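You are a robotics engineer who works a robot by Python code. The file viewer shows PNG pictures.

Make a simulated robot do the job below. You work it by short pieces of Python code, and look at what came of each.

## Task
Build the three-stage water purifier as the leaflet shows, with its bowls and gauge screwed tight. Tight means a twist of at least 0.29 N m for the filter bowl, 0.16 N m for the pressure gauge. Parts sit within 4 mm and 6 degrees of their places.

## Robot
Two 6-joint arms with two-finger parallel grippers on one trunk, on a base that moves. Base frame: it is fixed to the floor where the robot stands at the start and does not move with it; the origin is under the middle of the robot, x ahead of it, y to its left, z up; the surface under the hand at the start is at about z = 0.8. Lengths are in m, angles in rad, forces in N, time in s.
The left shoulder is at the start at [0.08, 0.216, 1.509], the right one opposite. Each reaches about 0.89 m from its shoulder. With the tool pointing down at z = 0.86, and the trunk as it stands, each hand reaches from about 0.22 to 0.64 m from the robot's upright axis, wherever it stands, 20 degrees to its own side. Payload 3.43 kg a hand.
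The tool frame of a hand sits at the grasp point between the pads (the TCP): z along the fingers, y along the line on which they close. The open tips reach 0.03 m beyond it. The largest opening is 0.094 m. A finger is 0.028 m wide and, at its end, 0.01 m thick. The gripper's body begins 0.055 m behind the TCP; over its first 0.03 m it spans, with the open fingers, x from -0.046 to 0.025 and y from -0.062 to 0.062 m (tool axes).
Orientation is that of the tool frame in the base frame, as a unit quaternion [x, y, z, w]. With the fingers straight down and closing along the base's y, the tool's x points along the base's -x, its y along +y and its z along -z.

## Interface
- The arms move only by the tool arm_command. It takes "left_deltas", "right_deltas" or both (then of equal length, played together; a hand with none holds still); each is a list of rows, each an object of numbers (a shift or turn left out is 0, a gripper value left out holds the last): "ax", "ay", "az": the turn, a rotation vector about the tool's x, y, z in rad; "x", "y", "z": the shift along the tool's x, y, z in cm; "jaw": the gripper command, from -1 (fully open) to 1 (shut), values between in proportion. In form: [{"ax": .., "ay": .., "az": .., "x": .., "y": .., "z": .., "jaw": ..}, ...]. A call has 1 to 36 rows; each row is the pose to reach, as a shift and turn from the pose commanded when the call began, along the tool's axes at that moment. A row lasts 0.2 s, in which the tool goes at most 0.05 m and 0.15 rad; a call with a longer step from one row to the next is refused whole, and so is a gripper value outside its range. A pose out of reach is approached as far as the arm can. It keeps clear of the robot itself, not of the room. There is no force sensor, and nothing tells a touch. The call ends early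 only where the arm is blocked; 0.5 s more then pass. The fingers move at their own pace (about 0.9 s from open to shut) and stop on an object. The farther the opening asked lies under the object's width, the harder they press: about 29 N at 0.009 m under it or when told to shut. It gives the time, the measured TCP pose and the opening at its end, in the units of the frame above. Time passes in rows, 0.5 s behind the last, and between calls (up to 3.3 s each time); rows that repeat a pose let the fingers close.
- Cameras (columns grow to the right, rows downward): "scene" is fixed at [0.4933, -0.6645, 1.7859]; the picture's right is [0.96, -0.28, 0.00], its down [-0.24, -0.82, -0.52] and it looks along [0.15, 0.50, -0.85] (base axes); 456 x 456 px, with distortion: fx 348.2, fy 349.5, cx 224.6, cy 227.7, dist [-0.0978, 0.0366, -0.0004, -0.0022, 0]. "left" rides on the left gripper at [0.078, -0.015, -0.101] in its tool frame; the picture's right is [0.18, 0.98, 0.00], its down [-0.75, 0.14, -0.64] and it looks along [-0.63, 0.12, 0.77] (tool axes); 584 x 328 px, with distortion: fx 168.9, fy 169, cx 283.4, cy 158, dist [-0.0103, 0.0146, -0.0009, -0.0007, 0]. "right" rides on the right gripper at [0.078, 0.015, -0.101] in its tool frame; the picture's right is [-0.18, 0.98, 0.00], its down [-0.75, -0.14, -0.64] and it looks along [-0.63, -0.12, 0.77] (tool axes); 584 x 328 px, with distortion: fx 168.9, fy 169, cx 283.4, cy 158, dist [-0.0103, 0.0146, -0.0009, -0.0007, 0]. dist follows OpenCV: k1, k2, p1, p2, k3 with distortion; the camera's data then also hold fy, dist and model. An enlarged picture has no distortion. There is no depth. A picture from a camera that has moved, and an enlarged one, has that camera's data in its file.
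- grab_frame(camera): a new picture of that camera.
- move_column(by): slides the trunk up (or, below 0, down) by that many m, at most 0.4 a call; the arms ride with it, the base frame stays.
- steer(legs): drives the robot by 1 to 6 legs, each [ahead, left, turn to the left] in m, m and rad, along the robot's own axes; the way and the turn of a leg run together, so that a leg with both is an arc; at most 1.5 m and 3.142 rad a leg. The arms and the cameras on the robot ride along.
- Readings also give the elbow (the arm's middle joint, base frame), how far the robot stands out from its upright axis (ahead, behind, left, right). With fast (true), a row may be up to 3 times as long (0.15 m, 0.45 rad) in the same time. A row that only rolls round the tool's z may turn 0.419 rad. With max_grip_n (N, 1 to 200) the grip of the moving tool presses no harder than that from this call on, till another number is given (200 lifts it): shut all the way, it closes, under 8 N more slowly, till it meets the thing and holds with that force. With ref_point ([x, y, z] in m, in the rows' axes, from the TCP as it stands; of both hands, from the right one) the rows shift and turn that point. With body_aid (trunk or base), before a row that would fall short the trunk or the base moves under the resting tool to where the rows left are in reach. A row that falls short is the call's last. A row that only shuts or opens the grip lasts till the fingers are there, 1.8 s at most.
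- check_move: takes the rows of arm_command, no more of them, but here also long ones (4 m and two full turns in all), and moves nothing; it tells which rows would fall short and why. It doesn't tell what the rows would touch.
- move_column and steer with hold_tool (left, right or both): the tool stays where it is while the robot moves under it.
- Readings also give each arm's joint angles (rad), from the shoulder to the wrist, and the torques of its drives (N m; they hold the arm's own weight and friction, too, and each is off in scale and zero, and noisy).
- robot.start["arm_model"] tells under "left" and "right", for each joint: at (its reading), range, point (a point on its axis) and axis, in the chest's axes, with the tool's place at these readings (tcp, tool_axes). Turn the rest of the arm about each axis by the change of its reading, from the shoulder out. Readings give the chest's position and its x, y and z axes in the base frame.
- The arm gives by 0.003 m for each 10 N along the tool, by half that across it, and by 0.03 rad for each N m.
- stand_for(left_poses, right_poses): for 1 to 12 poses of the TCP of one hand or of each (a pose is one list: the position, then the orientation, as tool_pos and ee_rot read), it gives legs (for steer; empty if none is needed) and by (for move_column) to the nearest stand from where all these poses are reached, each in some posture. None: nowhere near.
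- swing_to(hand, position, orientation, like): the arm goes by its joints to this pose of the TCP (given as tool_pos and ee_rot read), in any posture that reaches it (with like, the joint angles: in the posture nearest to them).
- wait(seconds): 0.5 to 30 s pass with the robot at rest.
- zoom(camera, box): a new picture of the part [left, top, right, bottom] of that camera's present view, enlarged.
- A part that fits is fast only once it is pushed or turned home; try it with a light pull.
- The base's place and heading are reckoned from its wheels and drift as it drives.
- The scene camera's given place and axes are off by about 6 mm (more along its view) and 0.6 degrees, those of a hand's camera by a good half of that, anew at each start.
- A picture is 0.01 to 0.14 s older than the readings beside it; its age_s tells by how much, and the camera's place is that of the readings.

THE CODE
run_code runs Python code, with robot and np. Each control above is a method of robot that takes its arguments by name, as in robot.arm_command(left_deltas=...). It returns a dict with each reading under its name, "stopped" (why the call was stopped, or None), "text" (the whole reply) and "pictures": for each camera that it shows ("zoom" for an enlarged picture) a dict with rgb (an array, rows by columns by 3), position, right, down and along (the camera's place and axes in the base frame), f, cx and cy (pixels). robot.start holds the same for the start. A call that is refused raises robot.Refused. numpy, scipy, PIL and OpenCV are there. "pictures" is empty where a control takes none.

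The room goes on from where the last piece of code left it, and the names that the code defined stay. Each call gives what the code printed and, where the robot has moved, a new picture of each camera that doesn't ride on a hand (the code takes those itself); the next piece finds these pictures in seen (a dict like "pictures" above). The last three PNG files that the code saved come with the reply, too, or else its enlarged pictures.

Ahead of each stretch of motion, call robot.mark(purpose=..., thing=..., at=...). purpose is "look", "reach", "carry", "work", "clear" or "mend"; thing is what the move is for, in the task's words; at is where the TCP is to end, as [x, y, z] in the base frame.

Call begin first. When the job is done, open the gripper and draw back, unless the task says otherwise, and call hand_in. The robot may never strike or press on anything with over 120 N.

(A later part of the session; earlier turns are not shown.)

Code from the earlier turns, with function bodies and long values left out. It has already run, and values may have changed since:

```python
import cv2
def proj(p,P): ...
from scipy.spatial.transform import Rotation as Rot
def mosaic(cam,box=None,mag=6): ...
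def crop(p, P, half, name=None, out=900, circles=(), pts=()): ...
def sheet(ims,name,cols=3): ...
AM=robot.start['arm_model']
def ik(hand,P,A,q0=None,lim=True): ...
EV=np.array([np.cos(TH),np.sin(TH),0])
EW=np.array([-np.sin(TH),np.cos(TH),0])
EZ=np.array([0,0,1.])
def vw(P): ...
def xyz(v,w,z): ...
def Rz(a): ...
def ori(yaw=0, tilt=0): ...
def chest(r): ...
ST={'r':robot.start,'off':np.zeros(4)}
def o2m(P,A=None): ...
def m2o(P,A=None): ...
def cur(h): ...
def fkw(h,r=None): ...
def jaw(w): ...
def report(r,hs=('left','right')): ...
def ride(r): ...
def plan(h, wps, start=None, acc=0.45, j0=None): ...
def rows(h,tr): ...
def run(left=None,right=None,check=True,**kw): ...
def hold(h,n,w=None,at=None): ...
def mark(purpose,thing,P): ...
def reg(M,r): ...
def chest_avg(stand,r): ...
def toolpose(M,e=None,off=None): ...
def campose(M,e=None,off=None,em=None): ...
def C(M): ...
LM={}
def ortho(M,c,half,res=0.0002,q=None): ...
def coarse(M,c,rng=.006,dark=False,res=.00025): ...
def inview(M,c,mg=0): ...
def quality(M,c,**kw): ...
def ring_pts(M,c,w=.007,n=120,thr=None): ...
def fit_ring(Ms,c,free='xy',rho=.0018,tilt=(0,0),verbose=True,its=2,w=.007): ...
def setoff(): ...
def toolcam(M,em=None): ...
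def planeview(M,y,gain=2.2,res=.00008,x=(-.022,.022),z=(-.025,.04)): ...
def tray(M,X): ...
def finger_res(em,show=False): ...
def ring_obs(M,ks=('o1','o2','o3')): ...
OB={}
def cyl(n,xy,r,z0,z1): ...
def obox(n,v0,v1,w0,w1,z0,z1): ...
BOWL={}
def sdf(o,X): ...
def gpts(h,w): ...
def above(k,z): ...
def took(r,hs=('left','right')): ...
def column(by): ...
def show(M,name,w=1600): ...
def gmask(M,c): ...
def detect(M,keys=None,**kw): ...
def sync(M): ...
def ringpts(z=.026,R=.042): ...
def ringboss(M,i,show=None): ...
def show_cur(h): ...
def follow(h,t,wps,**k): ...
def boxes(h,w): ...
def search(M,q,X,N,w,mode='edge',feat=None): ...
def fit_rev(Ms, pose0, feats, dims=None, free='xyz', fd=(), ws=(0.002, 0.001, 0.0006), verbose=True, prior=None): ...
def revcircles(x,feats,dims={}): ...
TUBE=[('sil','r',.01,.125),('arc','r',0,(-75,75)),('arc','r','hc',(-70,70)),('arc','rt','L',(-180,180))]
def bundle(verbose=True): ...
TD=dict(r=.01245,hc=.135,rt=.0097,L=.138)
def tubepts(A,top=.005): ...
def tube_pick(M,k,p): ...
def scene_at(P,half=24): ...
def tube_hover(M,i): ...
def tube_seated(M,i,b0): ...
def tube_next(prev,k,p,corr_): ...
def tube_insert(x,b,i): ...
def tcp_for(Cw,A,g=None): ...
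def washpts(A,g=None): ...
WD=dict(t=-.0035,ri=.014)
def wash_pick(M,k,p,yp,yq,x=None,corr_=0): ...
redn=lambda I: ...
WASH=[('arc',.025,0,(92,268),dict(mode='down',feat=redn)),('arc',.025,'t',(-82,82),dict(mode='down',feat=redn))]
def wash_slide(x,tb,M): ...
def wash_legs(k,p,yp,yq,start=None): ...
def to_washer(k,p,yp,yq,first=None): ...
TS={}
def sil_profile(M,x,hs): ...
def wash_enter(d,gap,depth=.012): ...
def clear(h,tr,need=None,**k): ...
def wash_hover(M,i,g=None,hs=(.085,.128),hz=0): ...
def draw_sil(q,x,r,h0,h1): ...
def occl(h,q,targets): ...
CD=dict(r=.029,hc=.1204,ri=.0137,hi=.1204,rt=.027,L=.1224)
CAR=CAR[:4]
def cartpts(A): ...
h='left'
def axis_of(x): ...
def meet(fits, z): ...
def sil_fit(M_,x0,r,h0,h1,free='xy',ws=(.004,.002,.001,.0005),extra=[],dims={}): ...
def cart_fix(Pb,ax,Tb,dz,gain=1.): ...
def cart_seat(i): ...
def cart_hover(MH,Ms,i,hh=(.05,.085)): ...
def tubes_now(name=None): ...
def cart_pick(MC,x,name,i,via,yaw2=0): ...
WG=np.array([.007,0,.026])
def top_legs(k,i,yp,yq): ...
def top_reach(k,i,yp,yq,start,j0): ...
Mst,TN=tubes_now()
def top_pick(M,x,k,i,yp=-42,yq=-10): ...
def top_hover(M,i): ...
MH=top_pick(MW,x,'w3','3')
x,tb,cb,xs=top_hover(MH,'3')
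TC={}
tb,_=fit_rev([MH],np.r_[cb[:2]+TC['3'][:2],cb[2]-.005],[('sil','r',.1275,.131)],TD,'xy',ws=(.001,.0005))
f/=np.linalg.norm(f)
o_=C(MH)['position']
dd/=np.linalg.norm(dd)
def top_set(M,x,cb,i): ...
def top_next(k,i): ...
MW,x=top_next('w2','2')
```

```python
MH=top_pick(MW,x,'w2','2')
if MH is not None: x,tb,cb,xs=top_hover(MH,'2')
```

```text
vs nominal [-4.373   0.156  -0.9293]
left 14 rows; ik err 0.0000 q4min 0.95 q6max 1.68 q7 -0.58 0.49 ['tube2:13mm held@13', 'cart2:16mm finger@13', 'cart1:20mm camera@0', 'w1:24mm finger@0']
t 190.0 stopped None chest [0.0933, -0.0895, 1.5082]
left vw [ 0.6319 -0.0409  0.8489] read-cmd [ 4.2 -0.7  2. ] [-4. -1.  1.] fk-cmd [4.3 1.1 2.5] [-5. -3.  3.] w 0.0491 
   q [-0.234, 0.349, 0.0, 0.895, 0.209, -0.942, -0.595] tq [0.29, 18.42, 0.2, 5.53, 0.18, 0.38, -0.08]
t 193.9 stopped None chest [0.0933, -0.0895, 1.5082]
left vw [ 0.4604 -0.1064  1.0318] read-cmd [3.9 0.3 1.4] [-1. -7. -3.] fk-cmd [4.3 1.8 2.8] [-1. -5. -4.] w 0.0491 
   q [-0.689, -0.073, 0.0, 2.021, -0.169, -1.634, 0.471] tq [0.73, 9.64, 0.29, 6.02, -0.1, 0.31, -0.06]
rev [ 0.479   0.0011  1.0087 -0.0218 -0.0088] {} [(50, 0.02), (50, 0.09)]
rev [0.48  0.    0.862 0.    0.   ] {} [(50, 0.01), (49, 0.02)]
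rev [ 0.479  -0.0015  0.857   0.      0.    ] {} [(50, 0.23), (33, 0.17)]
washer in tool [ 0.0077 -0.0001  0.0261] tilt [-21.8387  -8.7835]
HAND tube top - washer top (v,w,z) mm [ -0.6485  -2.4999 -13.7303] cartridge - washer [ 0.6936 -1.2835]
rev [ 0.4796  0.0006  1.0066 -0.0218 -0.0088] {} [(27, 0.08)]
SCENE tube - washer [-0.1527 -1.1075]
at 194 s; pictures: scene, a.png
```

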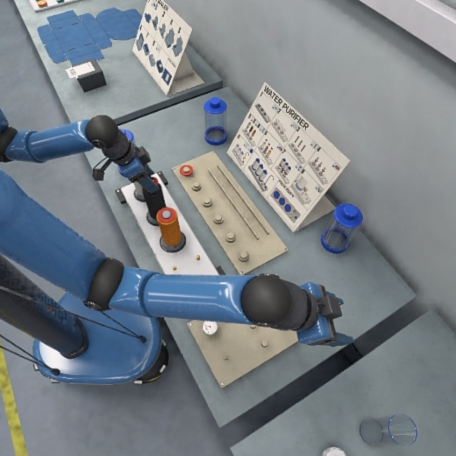

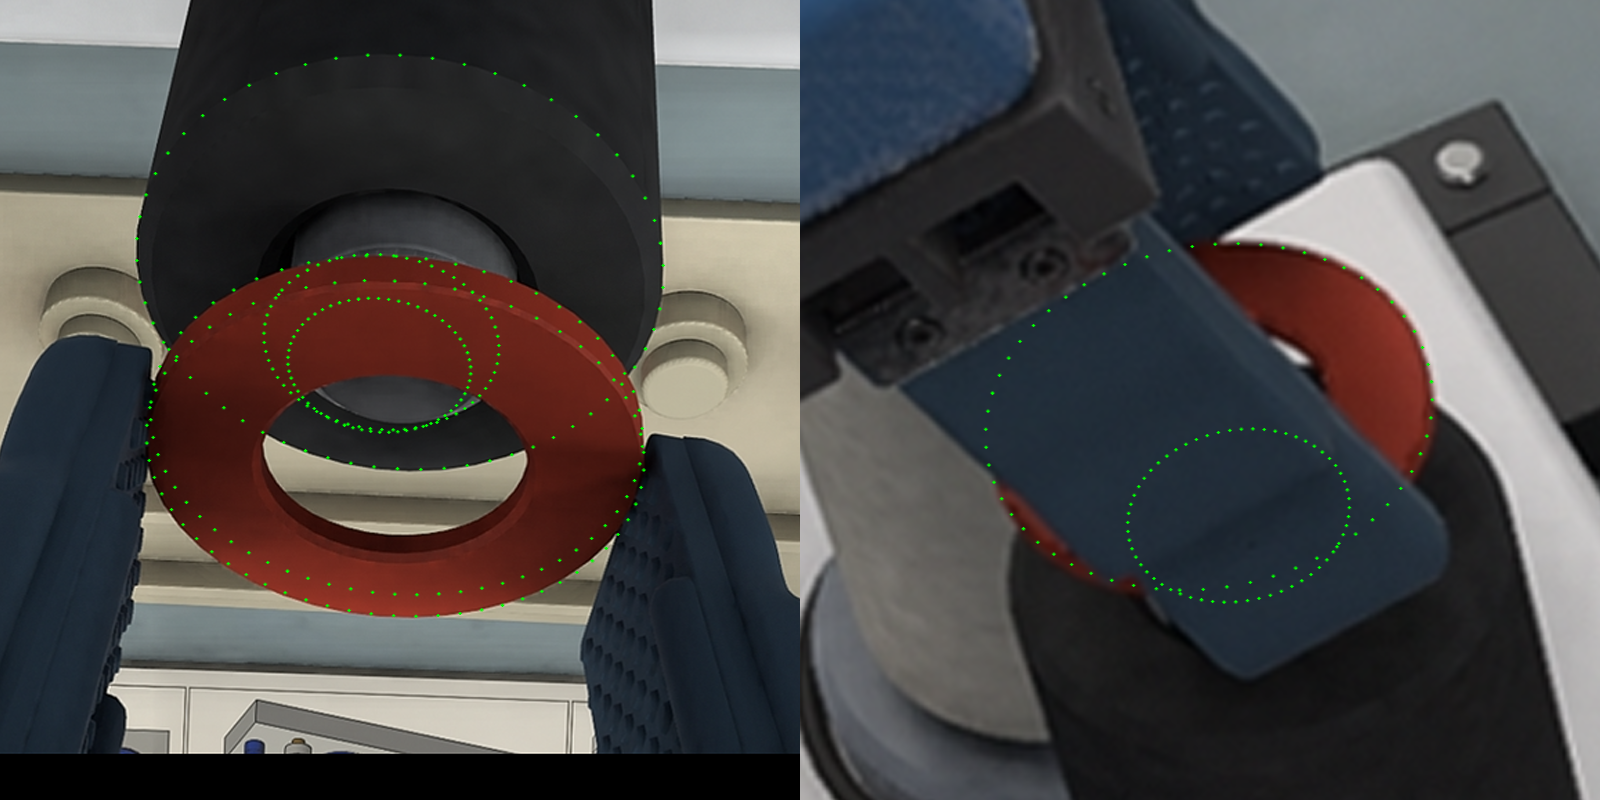

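```python
top_set(MH,x,cb,'2')
```

```text
[-0.5649 -1.2339  0.    ] -0.016325850356296225
t 195.2 stopped None chest [0.0931, -0.0895, 1.5082]
left vw [ 0.4599 -0.1076  1.0155] read-cmd [3.9 1.5 2.9] [-0. -9.  5.] fk-cmd [4.3 0.8 3.3] [ 0. -6.  5.] w 0.0491 
   q [-0.698, -0.08, 0.0, 1.977, -0.175, -1.587, 0.496] tq [0.32, 8.51, 0.13, 5.76, -0.05, 0.37, -0.1]
rev [ 0.4786 -0.0012  0.993  -0.0188 -0.0074] {} [(50, 0.04), (50, 0.05)]
in tool [ 0.0079 -0.0001  0.0259] tilt [-18.8185  -7.4373]
at 195 s; pictures: scene, a.png
```

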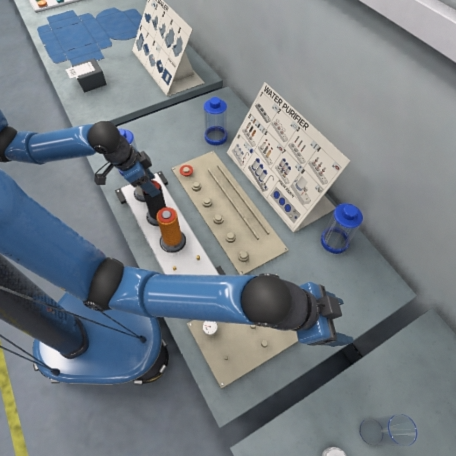

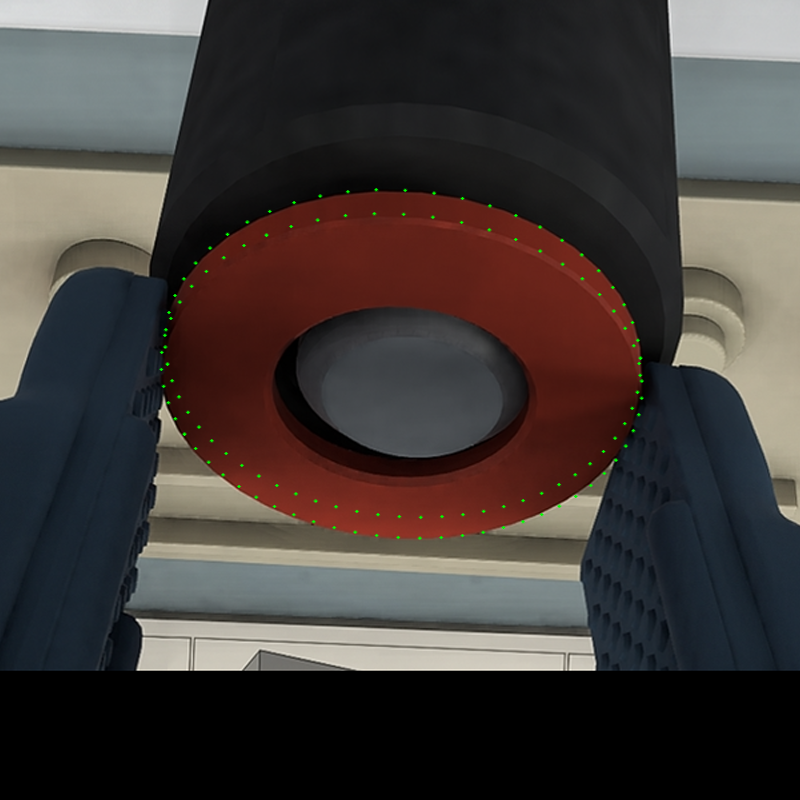

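```python
MW,x=top_next('w1','1')
```

```text
left 14 rows; ik err 0.0000 q4min 1.14 q6max 1.68 q7 -0.76 0.49 ['cart2:9mm finger@0', 'bowlA:13mm camera@12', 'tube2:20mm finger@0', 'w1:22mm finger@13']
t 199.0 stopped None chest [0.0936, -0.0893, 1.5082]
left vw [0.6294 0.0415 0.8778] read-cmd [3.9 0.1 2.1] [-3. -1.  4.] fk-cmd [4.4 0.3 2. ] [-5. -3.  1.] w 0.0642 
   q [-0.051, 0.258, 0.0, 1.126, 0.248, -1.119, -0.761] tq [0.32, 15.75, 0.28, 6.21, 0.15, 0.22, -0.02]
rev [0.6133 0.1798 0.8257 0.     0.    ] {} [(50, 0.03), (50, 0.03)]
[0.6135 0.1789 0.8281 0.011 ]
at 199 s; pictures: scene, b.png
```

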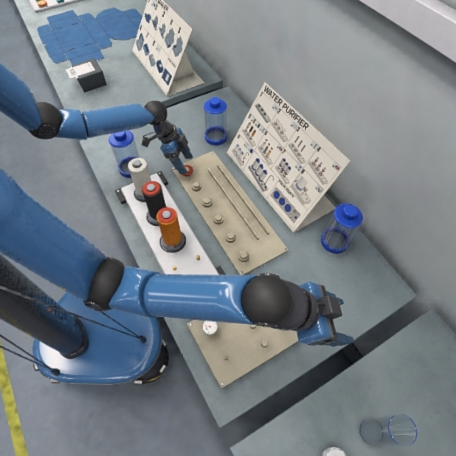

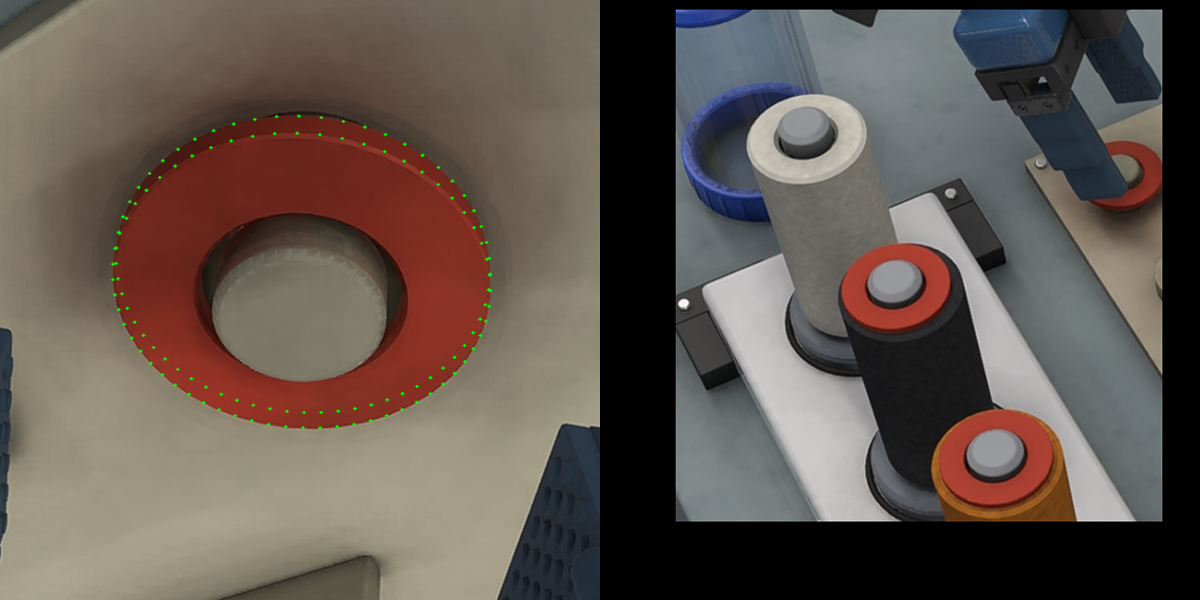

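```python
MH=top_pick(MW,x,'w1','1')
if MH is not None: x,tb,cb,xs=top_hover(MH,'1')
```

```text
vs nominal [-4.9141  1.3329 -0.7491]
left 14 rows; ik err 0.0000 q4min 1.02 q6max 1.66 q7 -0.78 0.18 ['tube1:13mm held@13', 'cart1:16mm finger@13', 'bowlA:16mm camera@0', 'w2peg:33mm finger@0']
t 202.3 stopped None chest [0.0933, -0.0895, 1.5082]
left vw [0.6318 0.0404 0.8491] read-cmd [4.1 1.2 2.4] [-4.  1.  3.] fk-cmd [3.9 1.5 3. ] [-4.  1.  2.] w 0.0491 
   q [-0.051, 0.305, 0.0, 0.965, 0.262, -1.012, -0.792] tq [0.2, 16.97, 0.34, 5.63, 0.22, 0.36, -0.06]
t 205.4 stopped None chest [0.0933, -0.0894, 1.5082]
left vw [0.4605 0.0033 1.0318] read-cmd [ 4.7 -0.5  2.4] [-2.  1.  1.] fk-cmd [4.5 0.1 2.3] [-3.  2.  3.] w 0.0491 
   q [-0.368, -0.222, 0.0, 2.162, -0.063, -1.599, 0.182] tq [0.45, 5.63, 0.31, 6.21, 0.04, 0.41, -0.09]
rev [0.4558 0.1061 1.0071 0.0413 0.0002] {} [(50, 0.03), (50, 0.03)]
rev [0.4527 0.1067 0.861  0.     0.    ] {} [(50, 0.01), (46, 0.02)]
rev [0.4519 0.1072 0.856  0.     0.    ] {} [(49, 0.23), (37, 0.04)]
washer in tool [ 0.0068 -0.0002  0.0275] tilt [41.3328  0.2043]
HAND tube top - washer top (v,w,z) mm [ -3.4914   1.8805 -13.1489] cartridge - washer [-2.8963  1.2741]
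rev [0.4567 0.1068 1.0061 0.0413 0.0002] {} [(25, 0.04)]
SCENE tube - washer [-1.8687  0.2992]
at 205 s; pictures: scene, a.png
```

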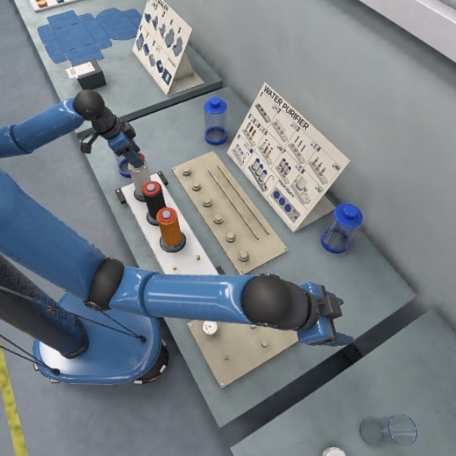

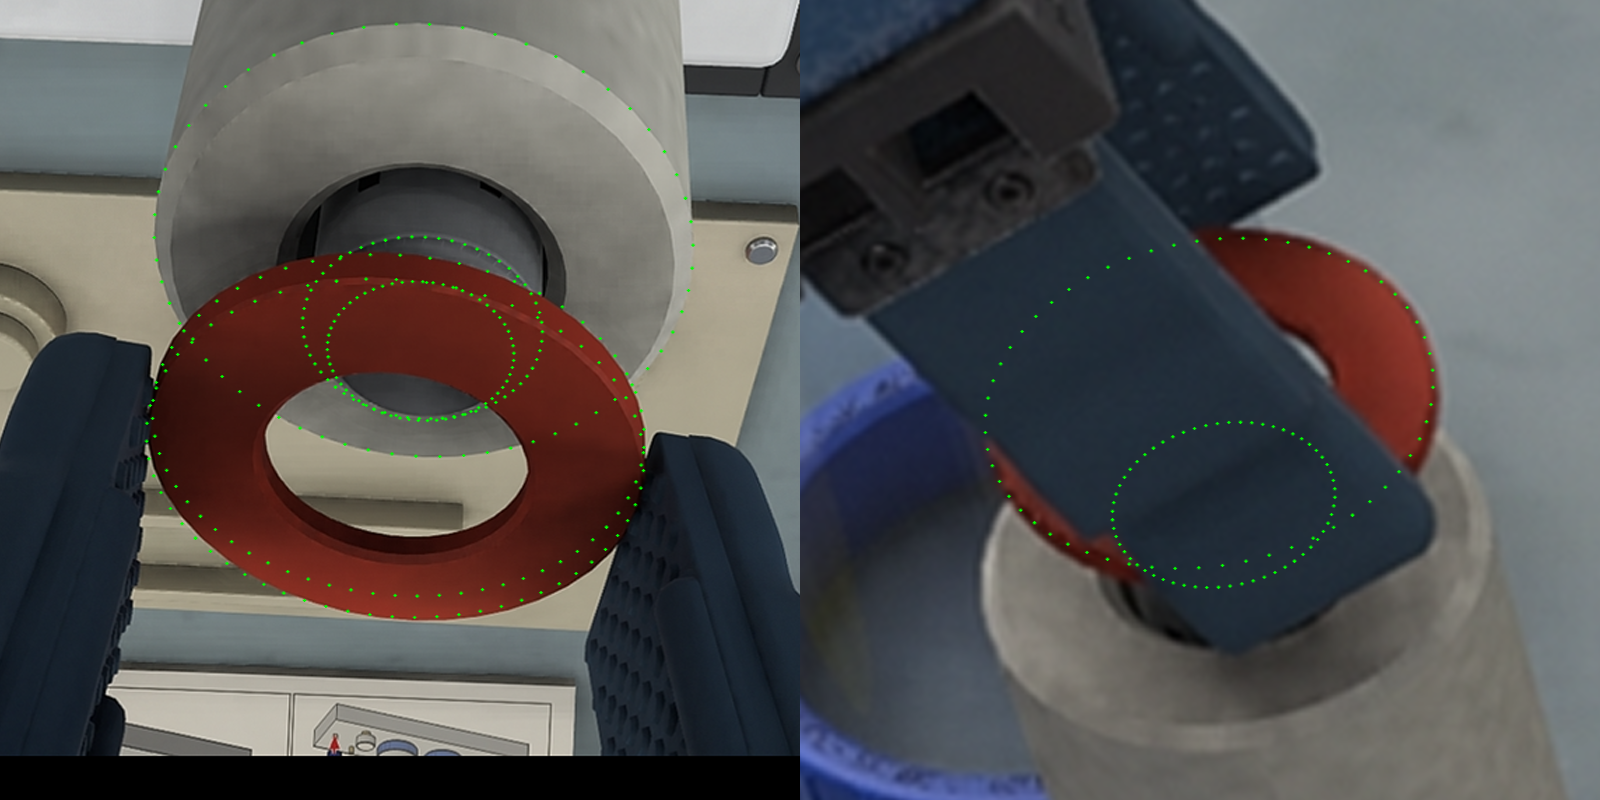

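```python
TC['1']=TC['1']+.0007*EW
top_set(MH,x,cb,'1')
```

```text
[-2.5311  1.9298  0.    ] -0.01679720337731897
t 206.5 stopped None chest [0.0935, -0.0897, 1.5082]
left vw [0.4579 0.0053 1.015 ] read-cmd [ 5.3 -0.2  3.3] [-2. -1.  1.] fk-cmd [4.3 0.2 3.2] [-2. -0. -0.] w 0.0491 
   q [-0.363, -0.244, 0.0, 2.129, -0.061, -1.541, 0.178] tq [0.43, 4.18, 0.04, 5.55, -0.03, 0.28, -0.06]
rev [ 0.4522  0.1078  0.9915  0.0411 -0.1159] {} [(50, 0.04), (50, 0.03)]
in tool [ 0.0071 -0.0002  0.0272] tilt [  41.1459 -115.9024]
at 207 s; pictures: scene, a.png
```

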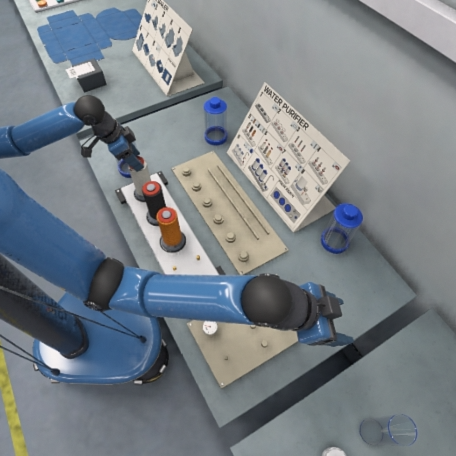

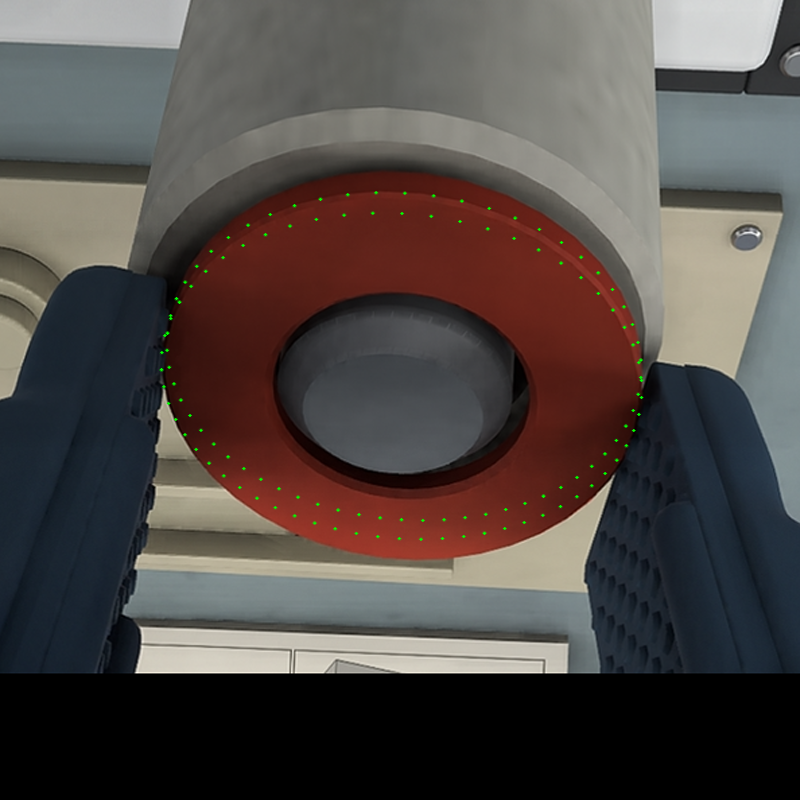

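```python
r=ST['r'];M=reg(mosaic('left',[220,50,350,160]),r);Pt,At=toolpose(M)
y,_=fit_rev([M],np.r_[0.4522,0.1078,0.9915,0.041,-.2],WASH,WD,'xyzab',ws=(.004,.003,.002,.001,.0006));print(y,vw(y[:3]),At.T@(y[:3]-[0,0,.0015]-Pt))
cb,_=fit_rev([M],np.r_[TN['1'][:2],.86],[('sil','r',.07,.118),CAR[2]],CD,'xyz',ws=(.005,.003,.0015,.0006));print(vw(cb[:3]))
print(CD,TD,WD,CAR,TUBE)
Ms=scene_at(y[:3])
sheet([crop(M,y[:3],.042,out=800,circles=revcircles(y,WASH,WD)+revcircles(cb,CAR[2:3],CD)),crop(Ms,y[:3],.045,out=800)],'a.png',2)
```

```text
rev [ 0.4522  0.1078  0.9915  0.0411 -0.1159] {} [(50, 0.04), (50, 0.03)]
[ 0.4522  0.1078  0.9915  0.0411 -0.1159] [0.4648 0.0034 0.9915] [ 0.0071 -0.0002  0.0272]
rev [0.4531 0.1066 0.8613 0.     0.    ] {} [(46, 0.01), (50, 0.03)]
[0.4655 0.0021 0.8613]
{'r': 0.029, 'hc': 0.1204, 'ri': 0.0137, 'hi': 0.1204, 'rt': 0.027, 'L': 0.1224} {'r': 0.01258, 'hc': 0.135, 'rt': 0.0097, 'L': 0.138, 'r0': 0.0125} {'t': -0.0031, 'ri': 0.014} [('sil', 'r', 0.005, 0.115), ('arc', 'r', 0, (-70, 70)), ('arc', 'r', 'hc', (-70, 70)), ('arc', 'ri', 'hi', (120, 240))] [('sil', 'r', 0.01, 0.125), ('arc', 'r', 0, (-75, 75)), ('arc', 'r', 'hc', (-70, 70)), ('arc', 'rt', 'L', (-180, 180))]
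at 207 s; pictures: a.png
```

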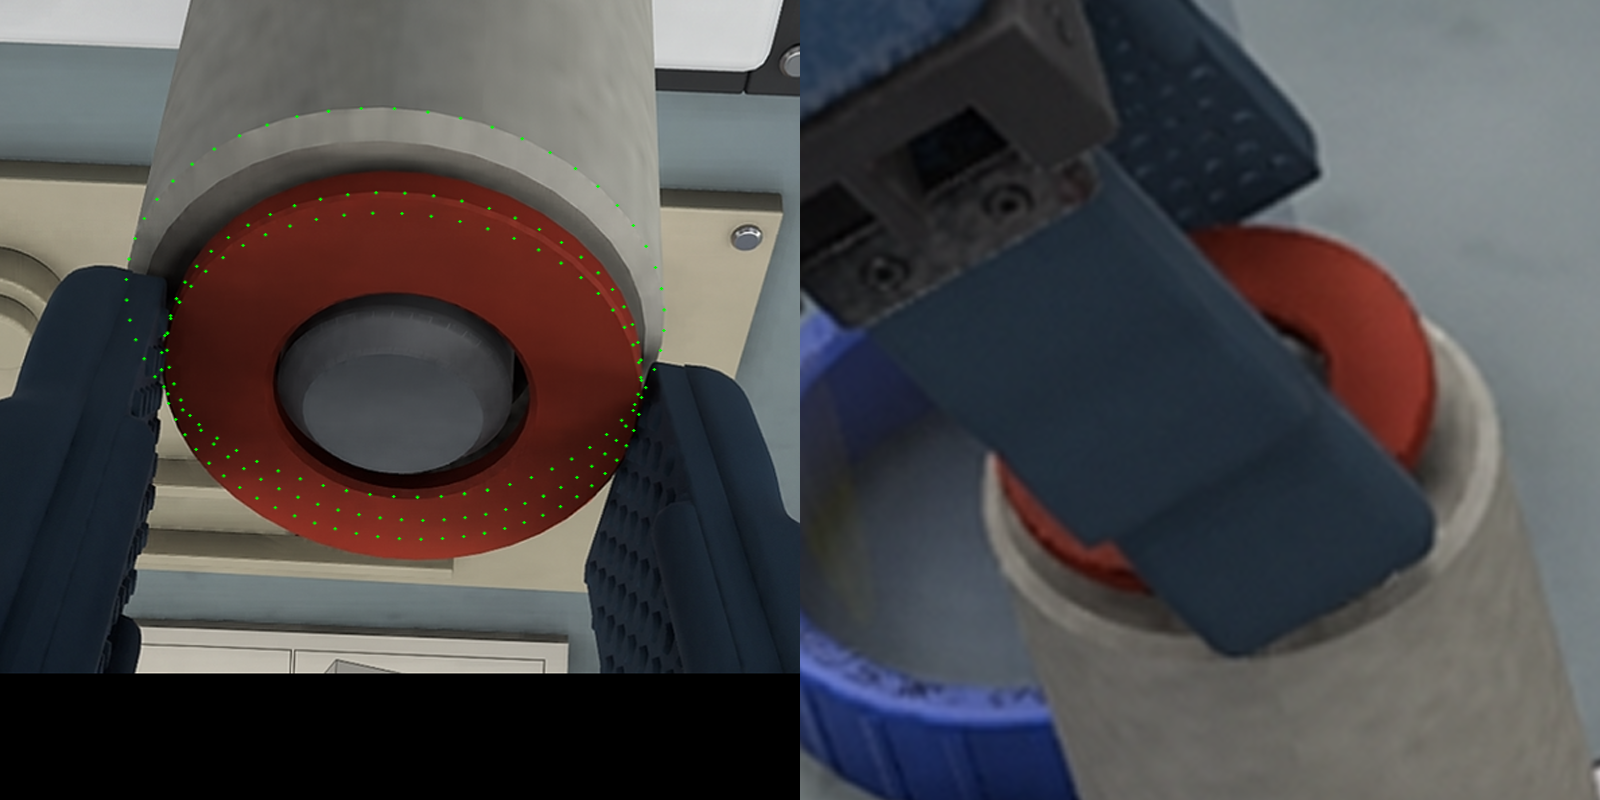

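```python
SB={k:scene_at(np.r_[BOWL[k][:2],.9],.13) for k in 'ABC'}
sheet([crop(SB[k],np.r_[BOWL[k][:2],.9],.12,out=700) for k in 'ABC'],'a.png',3)
print(OB.keys())
```

```text
dict_keys(['table', 'manifold', 'board2', 'board1', 'boss1', 'boss2', 'boss3', 'w1peg', 'w2peg', 'w3peg', 'w4peg', 'w5peg', 'w6peg', 'bg', 'bc', 'bf', 'bowlA', 'knobA', 'bowlB', 'knobB', 'bowlC', 'knobC', 'gauge', 'cap', 'tap', 'stem', 'leaflet', 'tube1', 'tube2', 'tube3', 'hold1', 'hold2', 'hold3', 'leaflet2', 'cart1', 'cart2', 'cart3'])
at 207 s; pictures: none, as the robot has not moved
```

View /workdir/runs/start0/a.png

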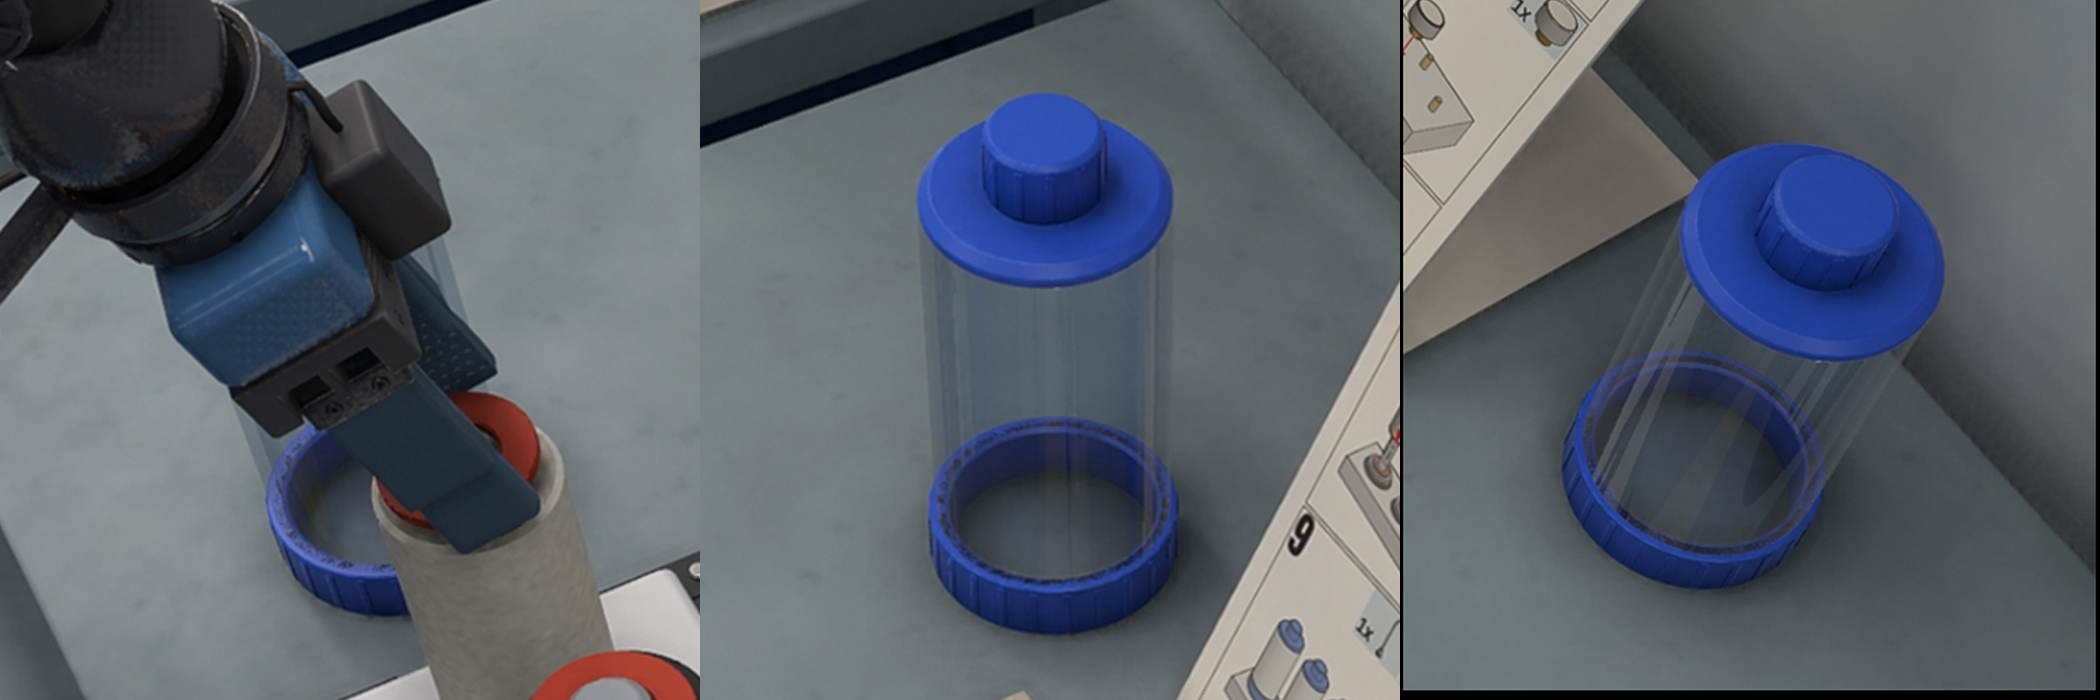

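```python
print(BOWL,{k:vw(np.r_[v[:2],0]) for k,v in BOWL.items()})
print(AM['left']['range'],AM['right']['range'])
```

```text
{'A': array([0.4213, 0.2562, 0.83  ]), 'B': array([0.7687, 0.322 , 0.83  ]), 'C': array([ 1.0043, -0.2437,  0.83  ])} {'A': array([0.4681, 0.155 , 0.    ]), 'B': array([0.8214, 0.1411, 0.    ]), 'C': array([ 0.9238, -0.4632,  0.    ])}
[[-1.8675, 1.8675], [-1.15192, 2.16421], [0.0, 0.0], [0.03491, 2.56563], [-2.86234, 2.86234], [-2.00713, 2.00713], [-3.00197, 3.00197]] [[-1.8675, 1.8675], [-1.15192, 2.16421], [0.0, 0.0], [0.03491, 2.56563], [-2.86234, 2.86234], [-2.00713, 2.00713], [-3.00197, 3.00197]]
at 207 s; pictures: none, as the robot has not moved
```

```python
def crop2(M,x,feats,dims,P,half,out=700):
    q=crop(M,P,half,out=out);val=lambda v:dims[v] if isinstance(v,str) else v;R_=Rot.from_rotvec([x[3],x[4],0]).as_matrix();a=np.linspace(0,2*np.pi,60,endpoint=False)
    for f in feats:
        if f[0]=='arc':
            X=x[:3]+np.c_[val(f[1])*np.cos(a),val(f[1])*np.sin(a),val(f[2])+0*a]@R_.T
            for u in proj(q,X):
                if abs(u).max()<5000: cv2.circle(q['im'],tuple(np.round(u*8).astype(int)),8,(0,255,0),-1,cv2.LINE_AA,3)
        else: draw_sil(q,x,val(f[1]),val(f[2]),val(f[3]))
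    return q
BD=dict(rc=.047,hc=.026,rl=.044,hl=.158,rk=.021,hk=.189,hb=.164,ri=.038)
BF=[('arc','rc',.001,(-75,75)),('arc','rl','hl',(-80,80)),('arc','rk','hk',(110,250)),('sil','rk',.172,.184),('arc','ri',0,(130,230))]
XB={}
for k in 'BC':
    x_,D=fit_rev([SB[k]],np.r_[BOWL[k][:2],.8025],BF,BD,'xy',fd=('rc','rl','hl','rk','hk','ri'),ws=(.005,.003,.002,.001));XB[k]=(x_,D);print(vw(x_[:3]))
sheet([crop2(SB[k],XB[k][0],BF,XB[k][1],np.r_[BOWL[k][:2],.9],.11,900) for k in 'BC'],'a.png',2)
```

```text
rev [0.7689 0.324  0.8025 0.     0.    ] {'rc': 0.04287, 'rl': 0.0418, 'hl': 0.15734, 'rk': 0.02054, 'hk': 0.18382, 'ri': 0.03999} [(50, 0.17), (50, 0.06), (50, 0.11), (48, 0.07), (50, 0.11)]
[0.822  0.143  0.8025]
rev [ 1.0091 -0.2419  0.8025  0.      0.    ] {'rc': 0.04489, 'rl': 0.04224, 'hl': 0.15327, 'rk': 0.01971, 'hk': 0.18201, 'ri': 0.03581} [(50, 0.05), (50, 0.08), (50, 0.5), (48, 0.07), (50, 0.27)]
[ 0.929  -0.4624  0.8025]
at 207 s; pictures: a.png
```

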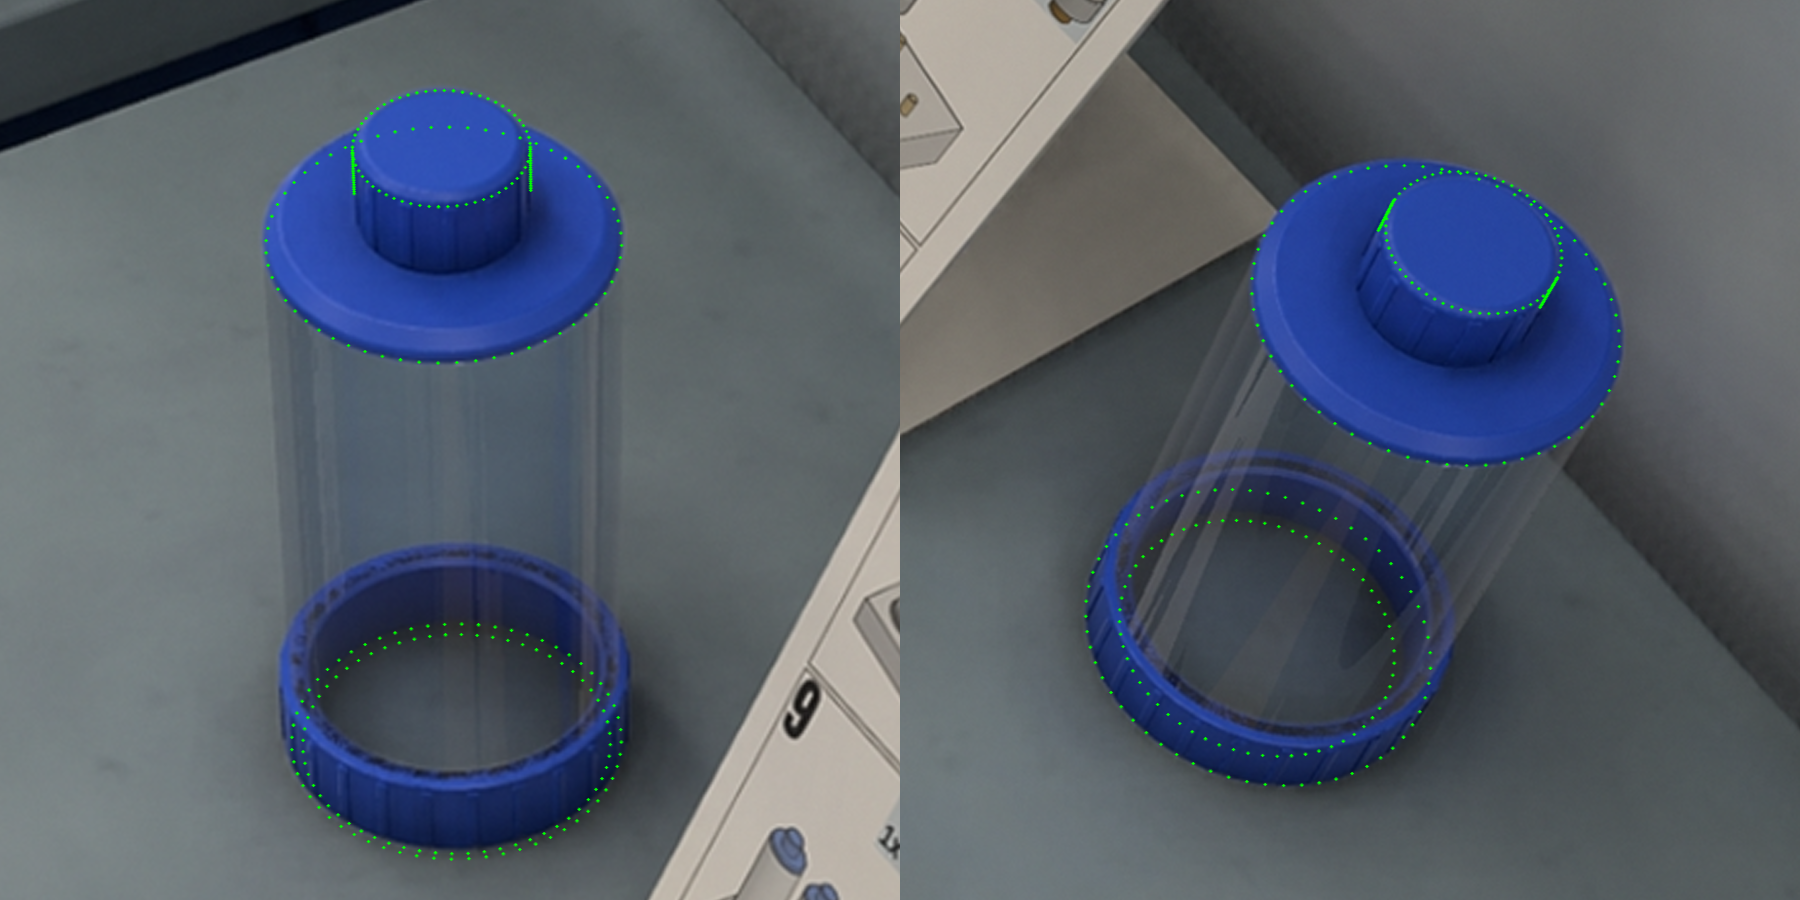

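```python
blu=lambda I:(I[...,2]-.5*(I[...,0]+I[...,1]))/(I.sum(-1)+30)*255
DN=dict(mode='down',feat=blu);UP=dict(mode='up',feat=blu)
BD=dict(rc=.045,hc=.024,rl=.042,hl=.155,rk=.020,hk=.183,hb=.162,ri=.038,hl2=.158)
BF=[('arc','rc',.001,(-75,75),DN),('arc','rl','hl',(-80,80),DN),('arc','rl','hl2',(95,125),DN),('arc','rl','hl2',(-125,-95),DN),('arc','rk','hk',(130,230)),('sil','rk',.168,.180),('arc','ri',0,(140,220),UP),('arc','rk','hb',(-60,60)),('arc','rc','hc',(110,250),DN)]
for k in 'BC':
    x_,D=fit_rev([SB[k]],np.r_[BOWL[k][:2],.8025]+([.002,.003,0] if k=='B' else [.004,.002,0]),BF,BD,'xy',fd=('rc','rl','hl','hl2','rk','hk','ri','hb','hc'),ws=(.005,.003,.002,.001));XB[k]=(x_,D);print(vw(x_[:3]))
sheet([crop2(SB[k],XB[k][0],BF,XB[k][1],np.r_[BOWL[k][:2],.9],.11,900) for k in 'BC'],'a.png',2)
```

```text
rev [0.7702 0.3296 0.8025 0.     0.    ] {'rc': 0.04468, 'rl': 0.04225, 'hl': 0.15328, 'hl2': 0.15537, 'rk': 0.01857, 'hk': 0.18117, 'ri': 0.03927, 'hb': 0.15846, 'hc': 0.02168} [(50, 0.05), (50, 0.05), (50, 0.04), (50, 0.04), (50, 0.02), (50, 0.28), (50, 0.04), (50, 0.06), (50, 0.02)]
[0.8246 0.1481 0.8025]
rev [ 1.0091 -0.2417  0.8025  0.      0.    ] {'rc': 0.04477, 'rl': 0.04228, 'hl': 0.15326, 'hl2': 0.15569, 'rk': 0.01983, 'hk': 0.18189, 'ri': 0.03864, 'hb': 0.15938, 'hc': 0.02138} [(50, 0.08), (50, 0.04), (50, 0.08), (50, 0.13), (43, 0.29), (50, 0.11), (50, 0.07), (50, 0.05), (50, 0.03)]
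[ 0.929  -0.4622  0.8025]
at 207 s; pictures: a.png
```

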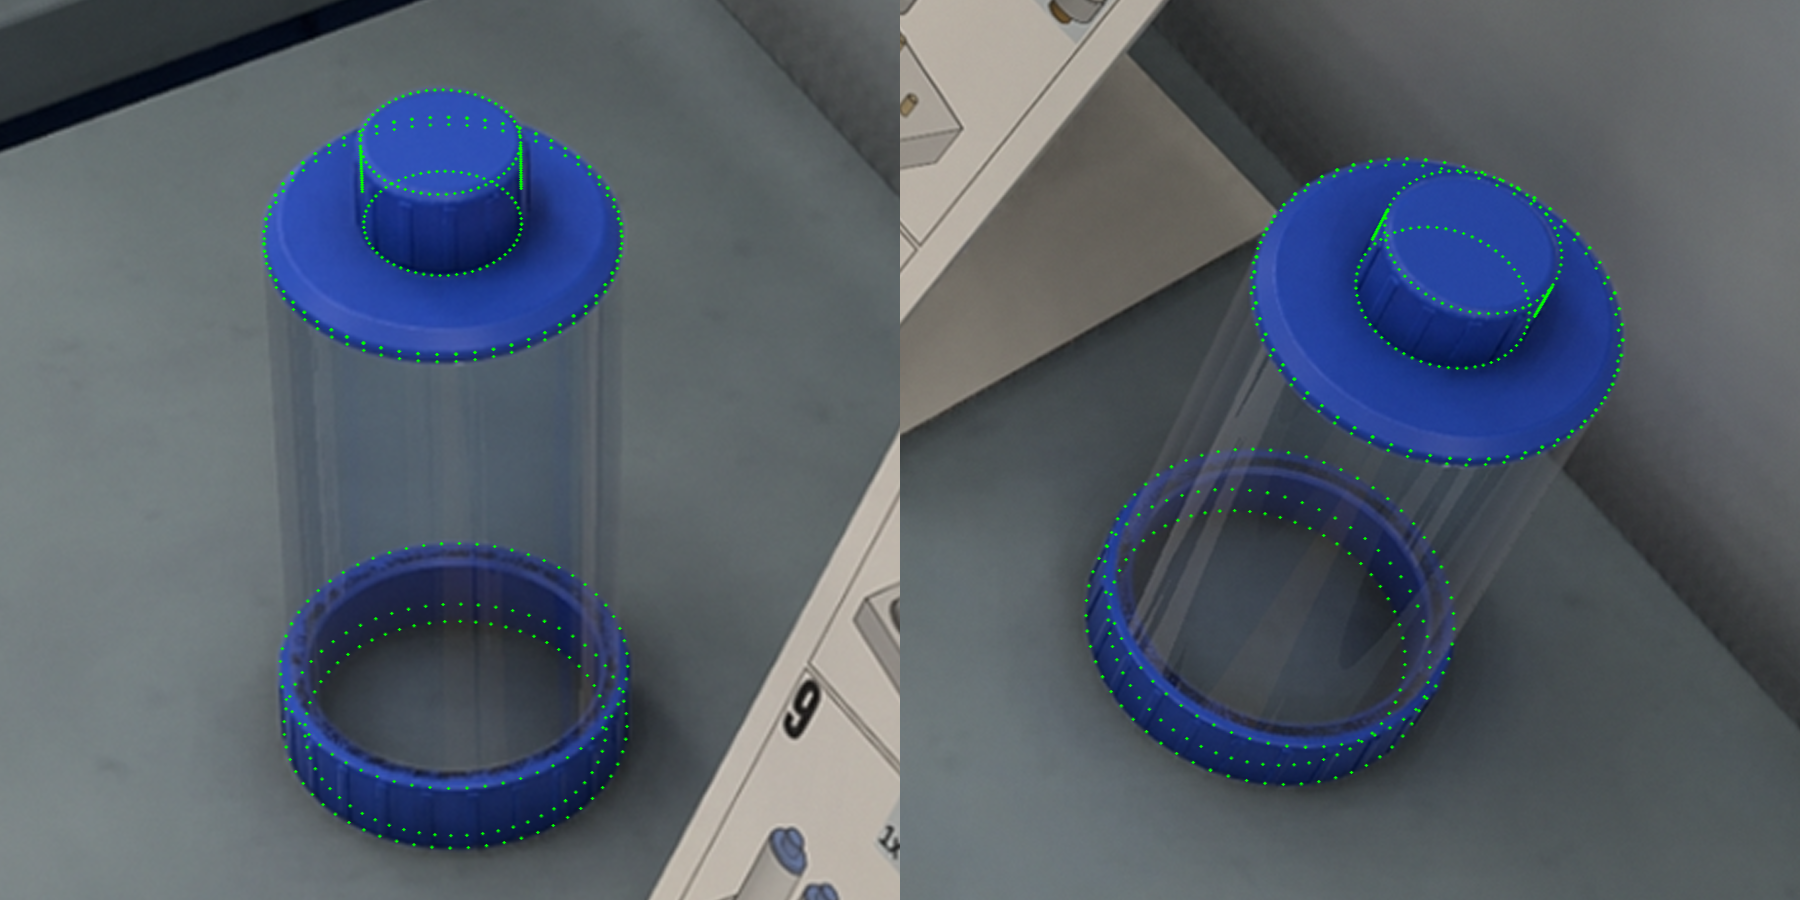

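```python
BD.update(rc=.0447,hc=.0215,rl=.04225,hl=.1533,hl2=.1555,rk=.020,hk=.1815,hb=.1595,ri=.0388)
for k in 'BC':
    BOWL[k]=XB[k][0][:3].copy();cyl('bowl'+k,BOWL[k],.045,.8,.9625);cyl('knob'+k,BOWL[k],.021,.96,.985)
def knob_tcp(B,yaw,tilt,gap=.002,dl=-.003):
    A=ori(yaw,tilt)
    if tilt==0: return B+[0,0,.160+gap+.03],A
    bk=-ori(yaw,0)[:,0]   # horizontal, the way the fingers lean
    return B+[0,0,.160+gap]+bk*dl-A@[.014,0,.03],A
def qat(h,P,A,dv=0,dw=0,dz=0,q0=None):
    c,Ac=chest_avg(ST['stand'],ST['r']);c,Ac=o2m(c,Ac);c=c+dv*EV+dw*EW+[0,0,dz]
    return ik(h,Ac.T@(P-c),Ac.T@A,ST['r'][h+'_joint angles'] if q0 is None else q0)
for h_,k,yaw in(('left','B',3),('right','C',-10)):
    for tilt in(25,30,35,40,45,50):
        P,A=knob_tcp(BOWL[k],yaw,tilt);print(k,tilt,vw(P),[(dz,round(qat(h_,P,A,dz=dz)[0][3],2),round(qat(h_,P,A,dz=dz)[1]*1e3,1)) for dz in(0,-.05,-.1,-.15,-.2,-.25)])
for dv in(-.05,-.07,-.09,-.11):
    for h_,i in(('left','1'),('left','2'),('right','3')):
        B=np.r_[TS[i][:2],.855];q,e=qat(h_,*knob_tcp(B,0,0),dv=dv);print(dv,i,'upright q6',q[5].round(2),round(e*1e3,1),[(t,qat(h_,*knob_tcp(B+[0,0,.155],-15 if h_=='left' else 15,t),dv=dv)[0][[3,5]].round(2).tolist()) for t in(25,30,35,45)])
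```

```text
B 25 [0.8216 0.1479 0.9976] [(0, np.float64(0.6), np.float64(0.0)), (-0.05, np.float64(0.86), np.float64(0.0)), (-0.1, np.float64(1.02), np.float64(0.0)), (-0.15, np.float64(1.14), np.float64(0.0)), (-0.2, np.float64(1.22), np.float64(0.0)), (-0.25, np.float64(1.27), np.float64(0.0))]
B 30 [0.8187 0.1478 0.9975] [(0, np.float64(0.76), np.float64(0.0)), (-0.05, np.float64(0.98), np.float64(0.0)), (-0.1, np.float64(1.13), np.float64(0.0)), (-0.15, np.float64(1.24), np.float64(0.0)), (-0.2, np.float64(1.31), np.float64(0.0)), (-0.25, np.float64(1.36), np.float64(0.0))]
B 35 [0.8158 0.1476 0.9971] [(0, np.float64(0.86), np.float64(0.0)), (-0.05, np.float64(1.06), np.float64(0.0)), (-0.1, np.float64(1.21), np.float64(0.0)), (-0.15, np.float64(1.32), np.float64(0.0)), (-0.2, np.float64(1.4), np.float64(0.0)), (-0.25, np.float64(1.45), np.float64(0.0))]
B 40 [0.813  0.1475 0.9965] [(0, np.float64(0.93), np.float64(0.0)), (-0.05, np.float64(1.13), np.float64(0.0)), (-0.1, np.float64(1.27), np.float64(0.0)), (-0.15, np.float64(1.38), np.float64(0.0)), (-0.2, np.float64(1.46), np.float64(0.0)), (-0.25, np.float64(1.52), np.float64(0.0))]
B 45 [0.8103 0.1473 0.9956] [(0, np.float64(0.98), np.float64(0.0)), (-0.05, np.float64(1.17), np.float64(0.0)), (-0.1, np.float64(1.32), np.float64(0.0)), (-0.15, np.float64(1.43), np.float64(0.0)), (-0.2, np.float64(1.52), np.float64(0.0)), (-0.25, np.float64(1.58), np.float64(0.0))]
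B 50 [0.8076 0.1472 0.9945] [(0, np.float64(1.01), np.float64(0.0)), (-0.05, np.float64(1.2), np.float64(0.0)), (-0.1, np.float64(1.35), np.float64(0.0)), (-0.15, np.float64(1.47), np.float64(0.0)), (-0.2, np.float64(1.57), np.float64(0.0)), (-0.25, np.float64(1.63), np.float64(0.0))]
C 25 [ 0.9261 -0.4617  0.9976] [(0, np.float64(0.22), np.float64(78.4)), (-0.05, np.float64(0.22), np.float64(59.6)), (-0.1, np.float64(0.22), np.float64(44.2)), (-0.15, np.float64(0.22), np.float64(32.1)), (-0.2, np.float64(0.22), np.float64(23.1)), (-0.25, np.float64(0.22), np.float64(17.3))]
C 30 [ 0.9232 -0.4612  0.9975] [(0, np.float64(0.22), np.float64(68.9)), (-0.05, np.float64(0.22), np.float64(49.1)), (-0.1, np.float64(0.22), np.float64(32.7)), (-0.15, np.float64(0.22), np.float64(19.8)), (-0.2, np.float64(0.22), np.float64(10.3)), (-0.25, np.float64(0.22), np.float64(4.0))]
C 35 [ 0.9204 -0.4607  0.9971] [(0, np.float64(0.22), np.float64(60.4)), (-0.05, np.float64(0.22), np.float64(39.4)), (-0.1, np.float64(0.22), np.float64(21.9)), (-0.15, np.float64(0.22), np.float64(8.1)), (-0.2, np.float64(0.39), np.float64(0.0)), (-0.25, np.float64(0.58), np.float64(0.0))]
C 40 [ 0.9176 -0.4602  0.9965] [(0, np.float64(0.22), np.float64(53.0)), (-0.05, np.float64(0.22), np.float64(30.7)), (-0.1, np.float64(0.22), np.float64(12.0)), (-0.15, np.float64(0.42), np.float64(0.0)), (-0.2, np.float64(0.66), np.float64(0.0)), (-0.25, np.float64(0.78), np.float64(0.0))]
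C 45 [ 0.9149 -0.4597  0.9956] [(0, np.float64(0.22), np.float64(47.0)), (-0.05, np.float64(0.22), np.float64(23.4)), (-0.1, np.float64(0.22), np.float64(3.2)), (-0.15, np.float64(0.63), np.float64(0.0)), (-0.2, np.float64(0.8), np.float64(0.0)), (-0.25, np.float64(0.91), np.float64(0.0))]
C 50 [ 0.9123 -0.4593  0.9945] [(0, np.float64(0.22), np.float64(42.5)), (-0.05, np.float64(0.22), np.float64(17.6)), (-0.1, np.float64(0.44), np.float64(0.0)), (-0.15, np.float64(0.74), np.float64(0.0)), (-0.2, np.float64(0.9), np.float64(0.0)), (-0.25, np.float64(1.0), np.float64(0.0))]
-0.05 1 upright q6 -2.0 0.0 [(25, [2.41, -2.01]), (30, [2.45, -1.98]), (35, [2.49, -1.87]), (45, [2.54, -1.59])]
-0.05 2 upright q6 -1.96 0.0 [(25, [2.26, -2.01]), (30, [2.3, -1.97]), (35, [2.34, -1.86]), (45, [2.39, -1.63])]
-0.05 3 upright q6 -2.0 0.0 [(25, [2.42, -2.01]), (30, [2.46, -1.99]), (35, [2.49, -1.87]), (45, [2.54, -1.59])]
-0.07 1 upright q6 -1.99 0.0 [(25, [2.35, -2.01]), (30, [2.39, -1.97]), (35, [2.43, -1.86]), (45, [2.49, -1.59])]
-0.07 2 upright q6 -1.95 0.0 [(25, [2.2, -2.01]), (30, [2.24, -1.95]), (35, [2.29, -1.85]), (45, [2.35, -1.62])]
-0.07 3 upright q6 -1.99 0.0 [(25, [2.36, -2.01]), (30, [2.4, -1.97]), (35, [2.44, -1.86]), (45, [2.49, -1.59])]
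-0.09 1 upright q6 -1.97 0.0 [(25, [2.29, -2.01]), (30, [2.33, -1.95]), (35, [2.37, -1.85]), (45, [2.43, -1.59])]
-0.09 2 upright q6 -1.92 0.0 [(25, [2.14, -2.01]), (30, [2.19, -1.92]), (35, [2.23, -1.83]), (45, [2.3, -1.6])]
-0.09 3 upright q6 -1.97 0.0 [(25, [2.29, -2.01]), (30, [2.34, -1.96]), (35, [2.38, -1.85]), (45, [2.44, -1.59])]
-0.11 1 upright q6 -1.95 0.0 [(25, [2.22, -2.01]), (30, [2.27, -1.94]), (35, [2.31, -1.83]), (45, [2.38, -1.59])]
-0.11 2 upright q6 -1.9 0.0 [(25, [2.08, -1.99]), (30, [2.13, -1.9]), (35, [2.18, -1.81]), (45, [2.25, -1.59])]
-0.11 3 upright q6 -1.95 0.0 [(25, [2.23, -2.01]), (30, [2.28, -1.94]), (35, [2.32, -1.83]), (45, [2.38, -1.59])]
at 207 s; pictures: none, as the robot has not moved
```

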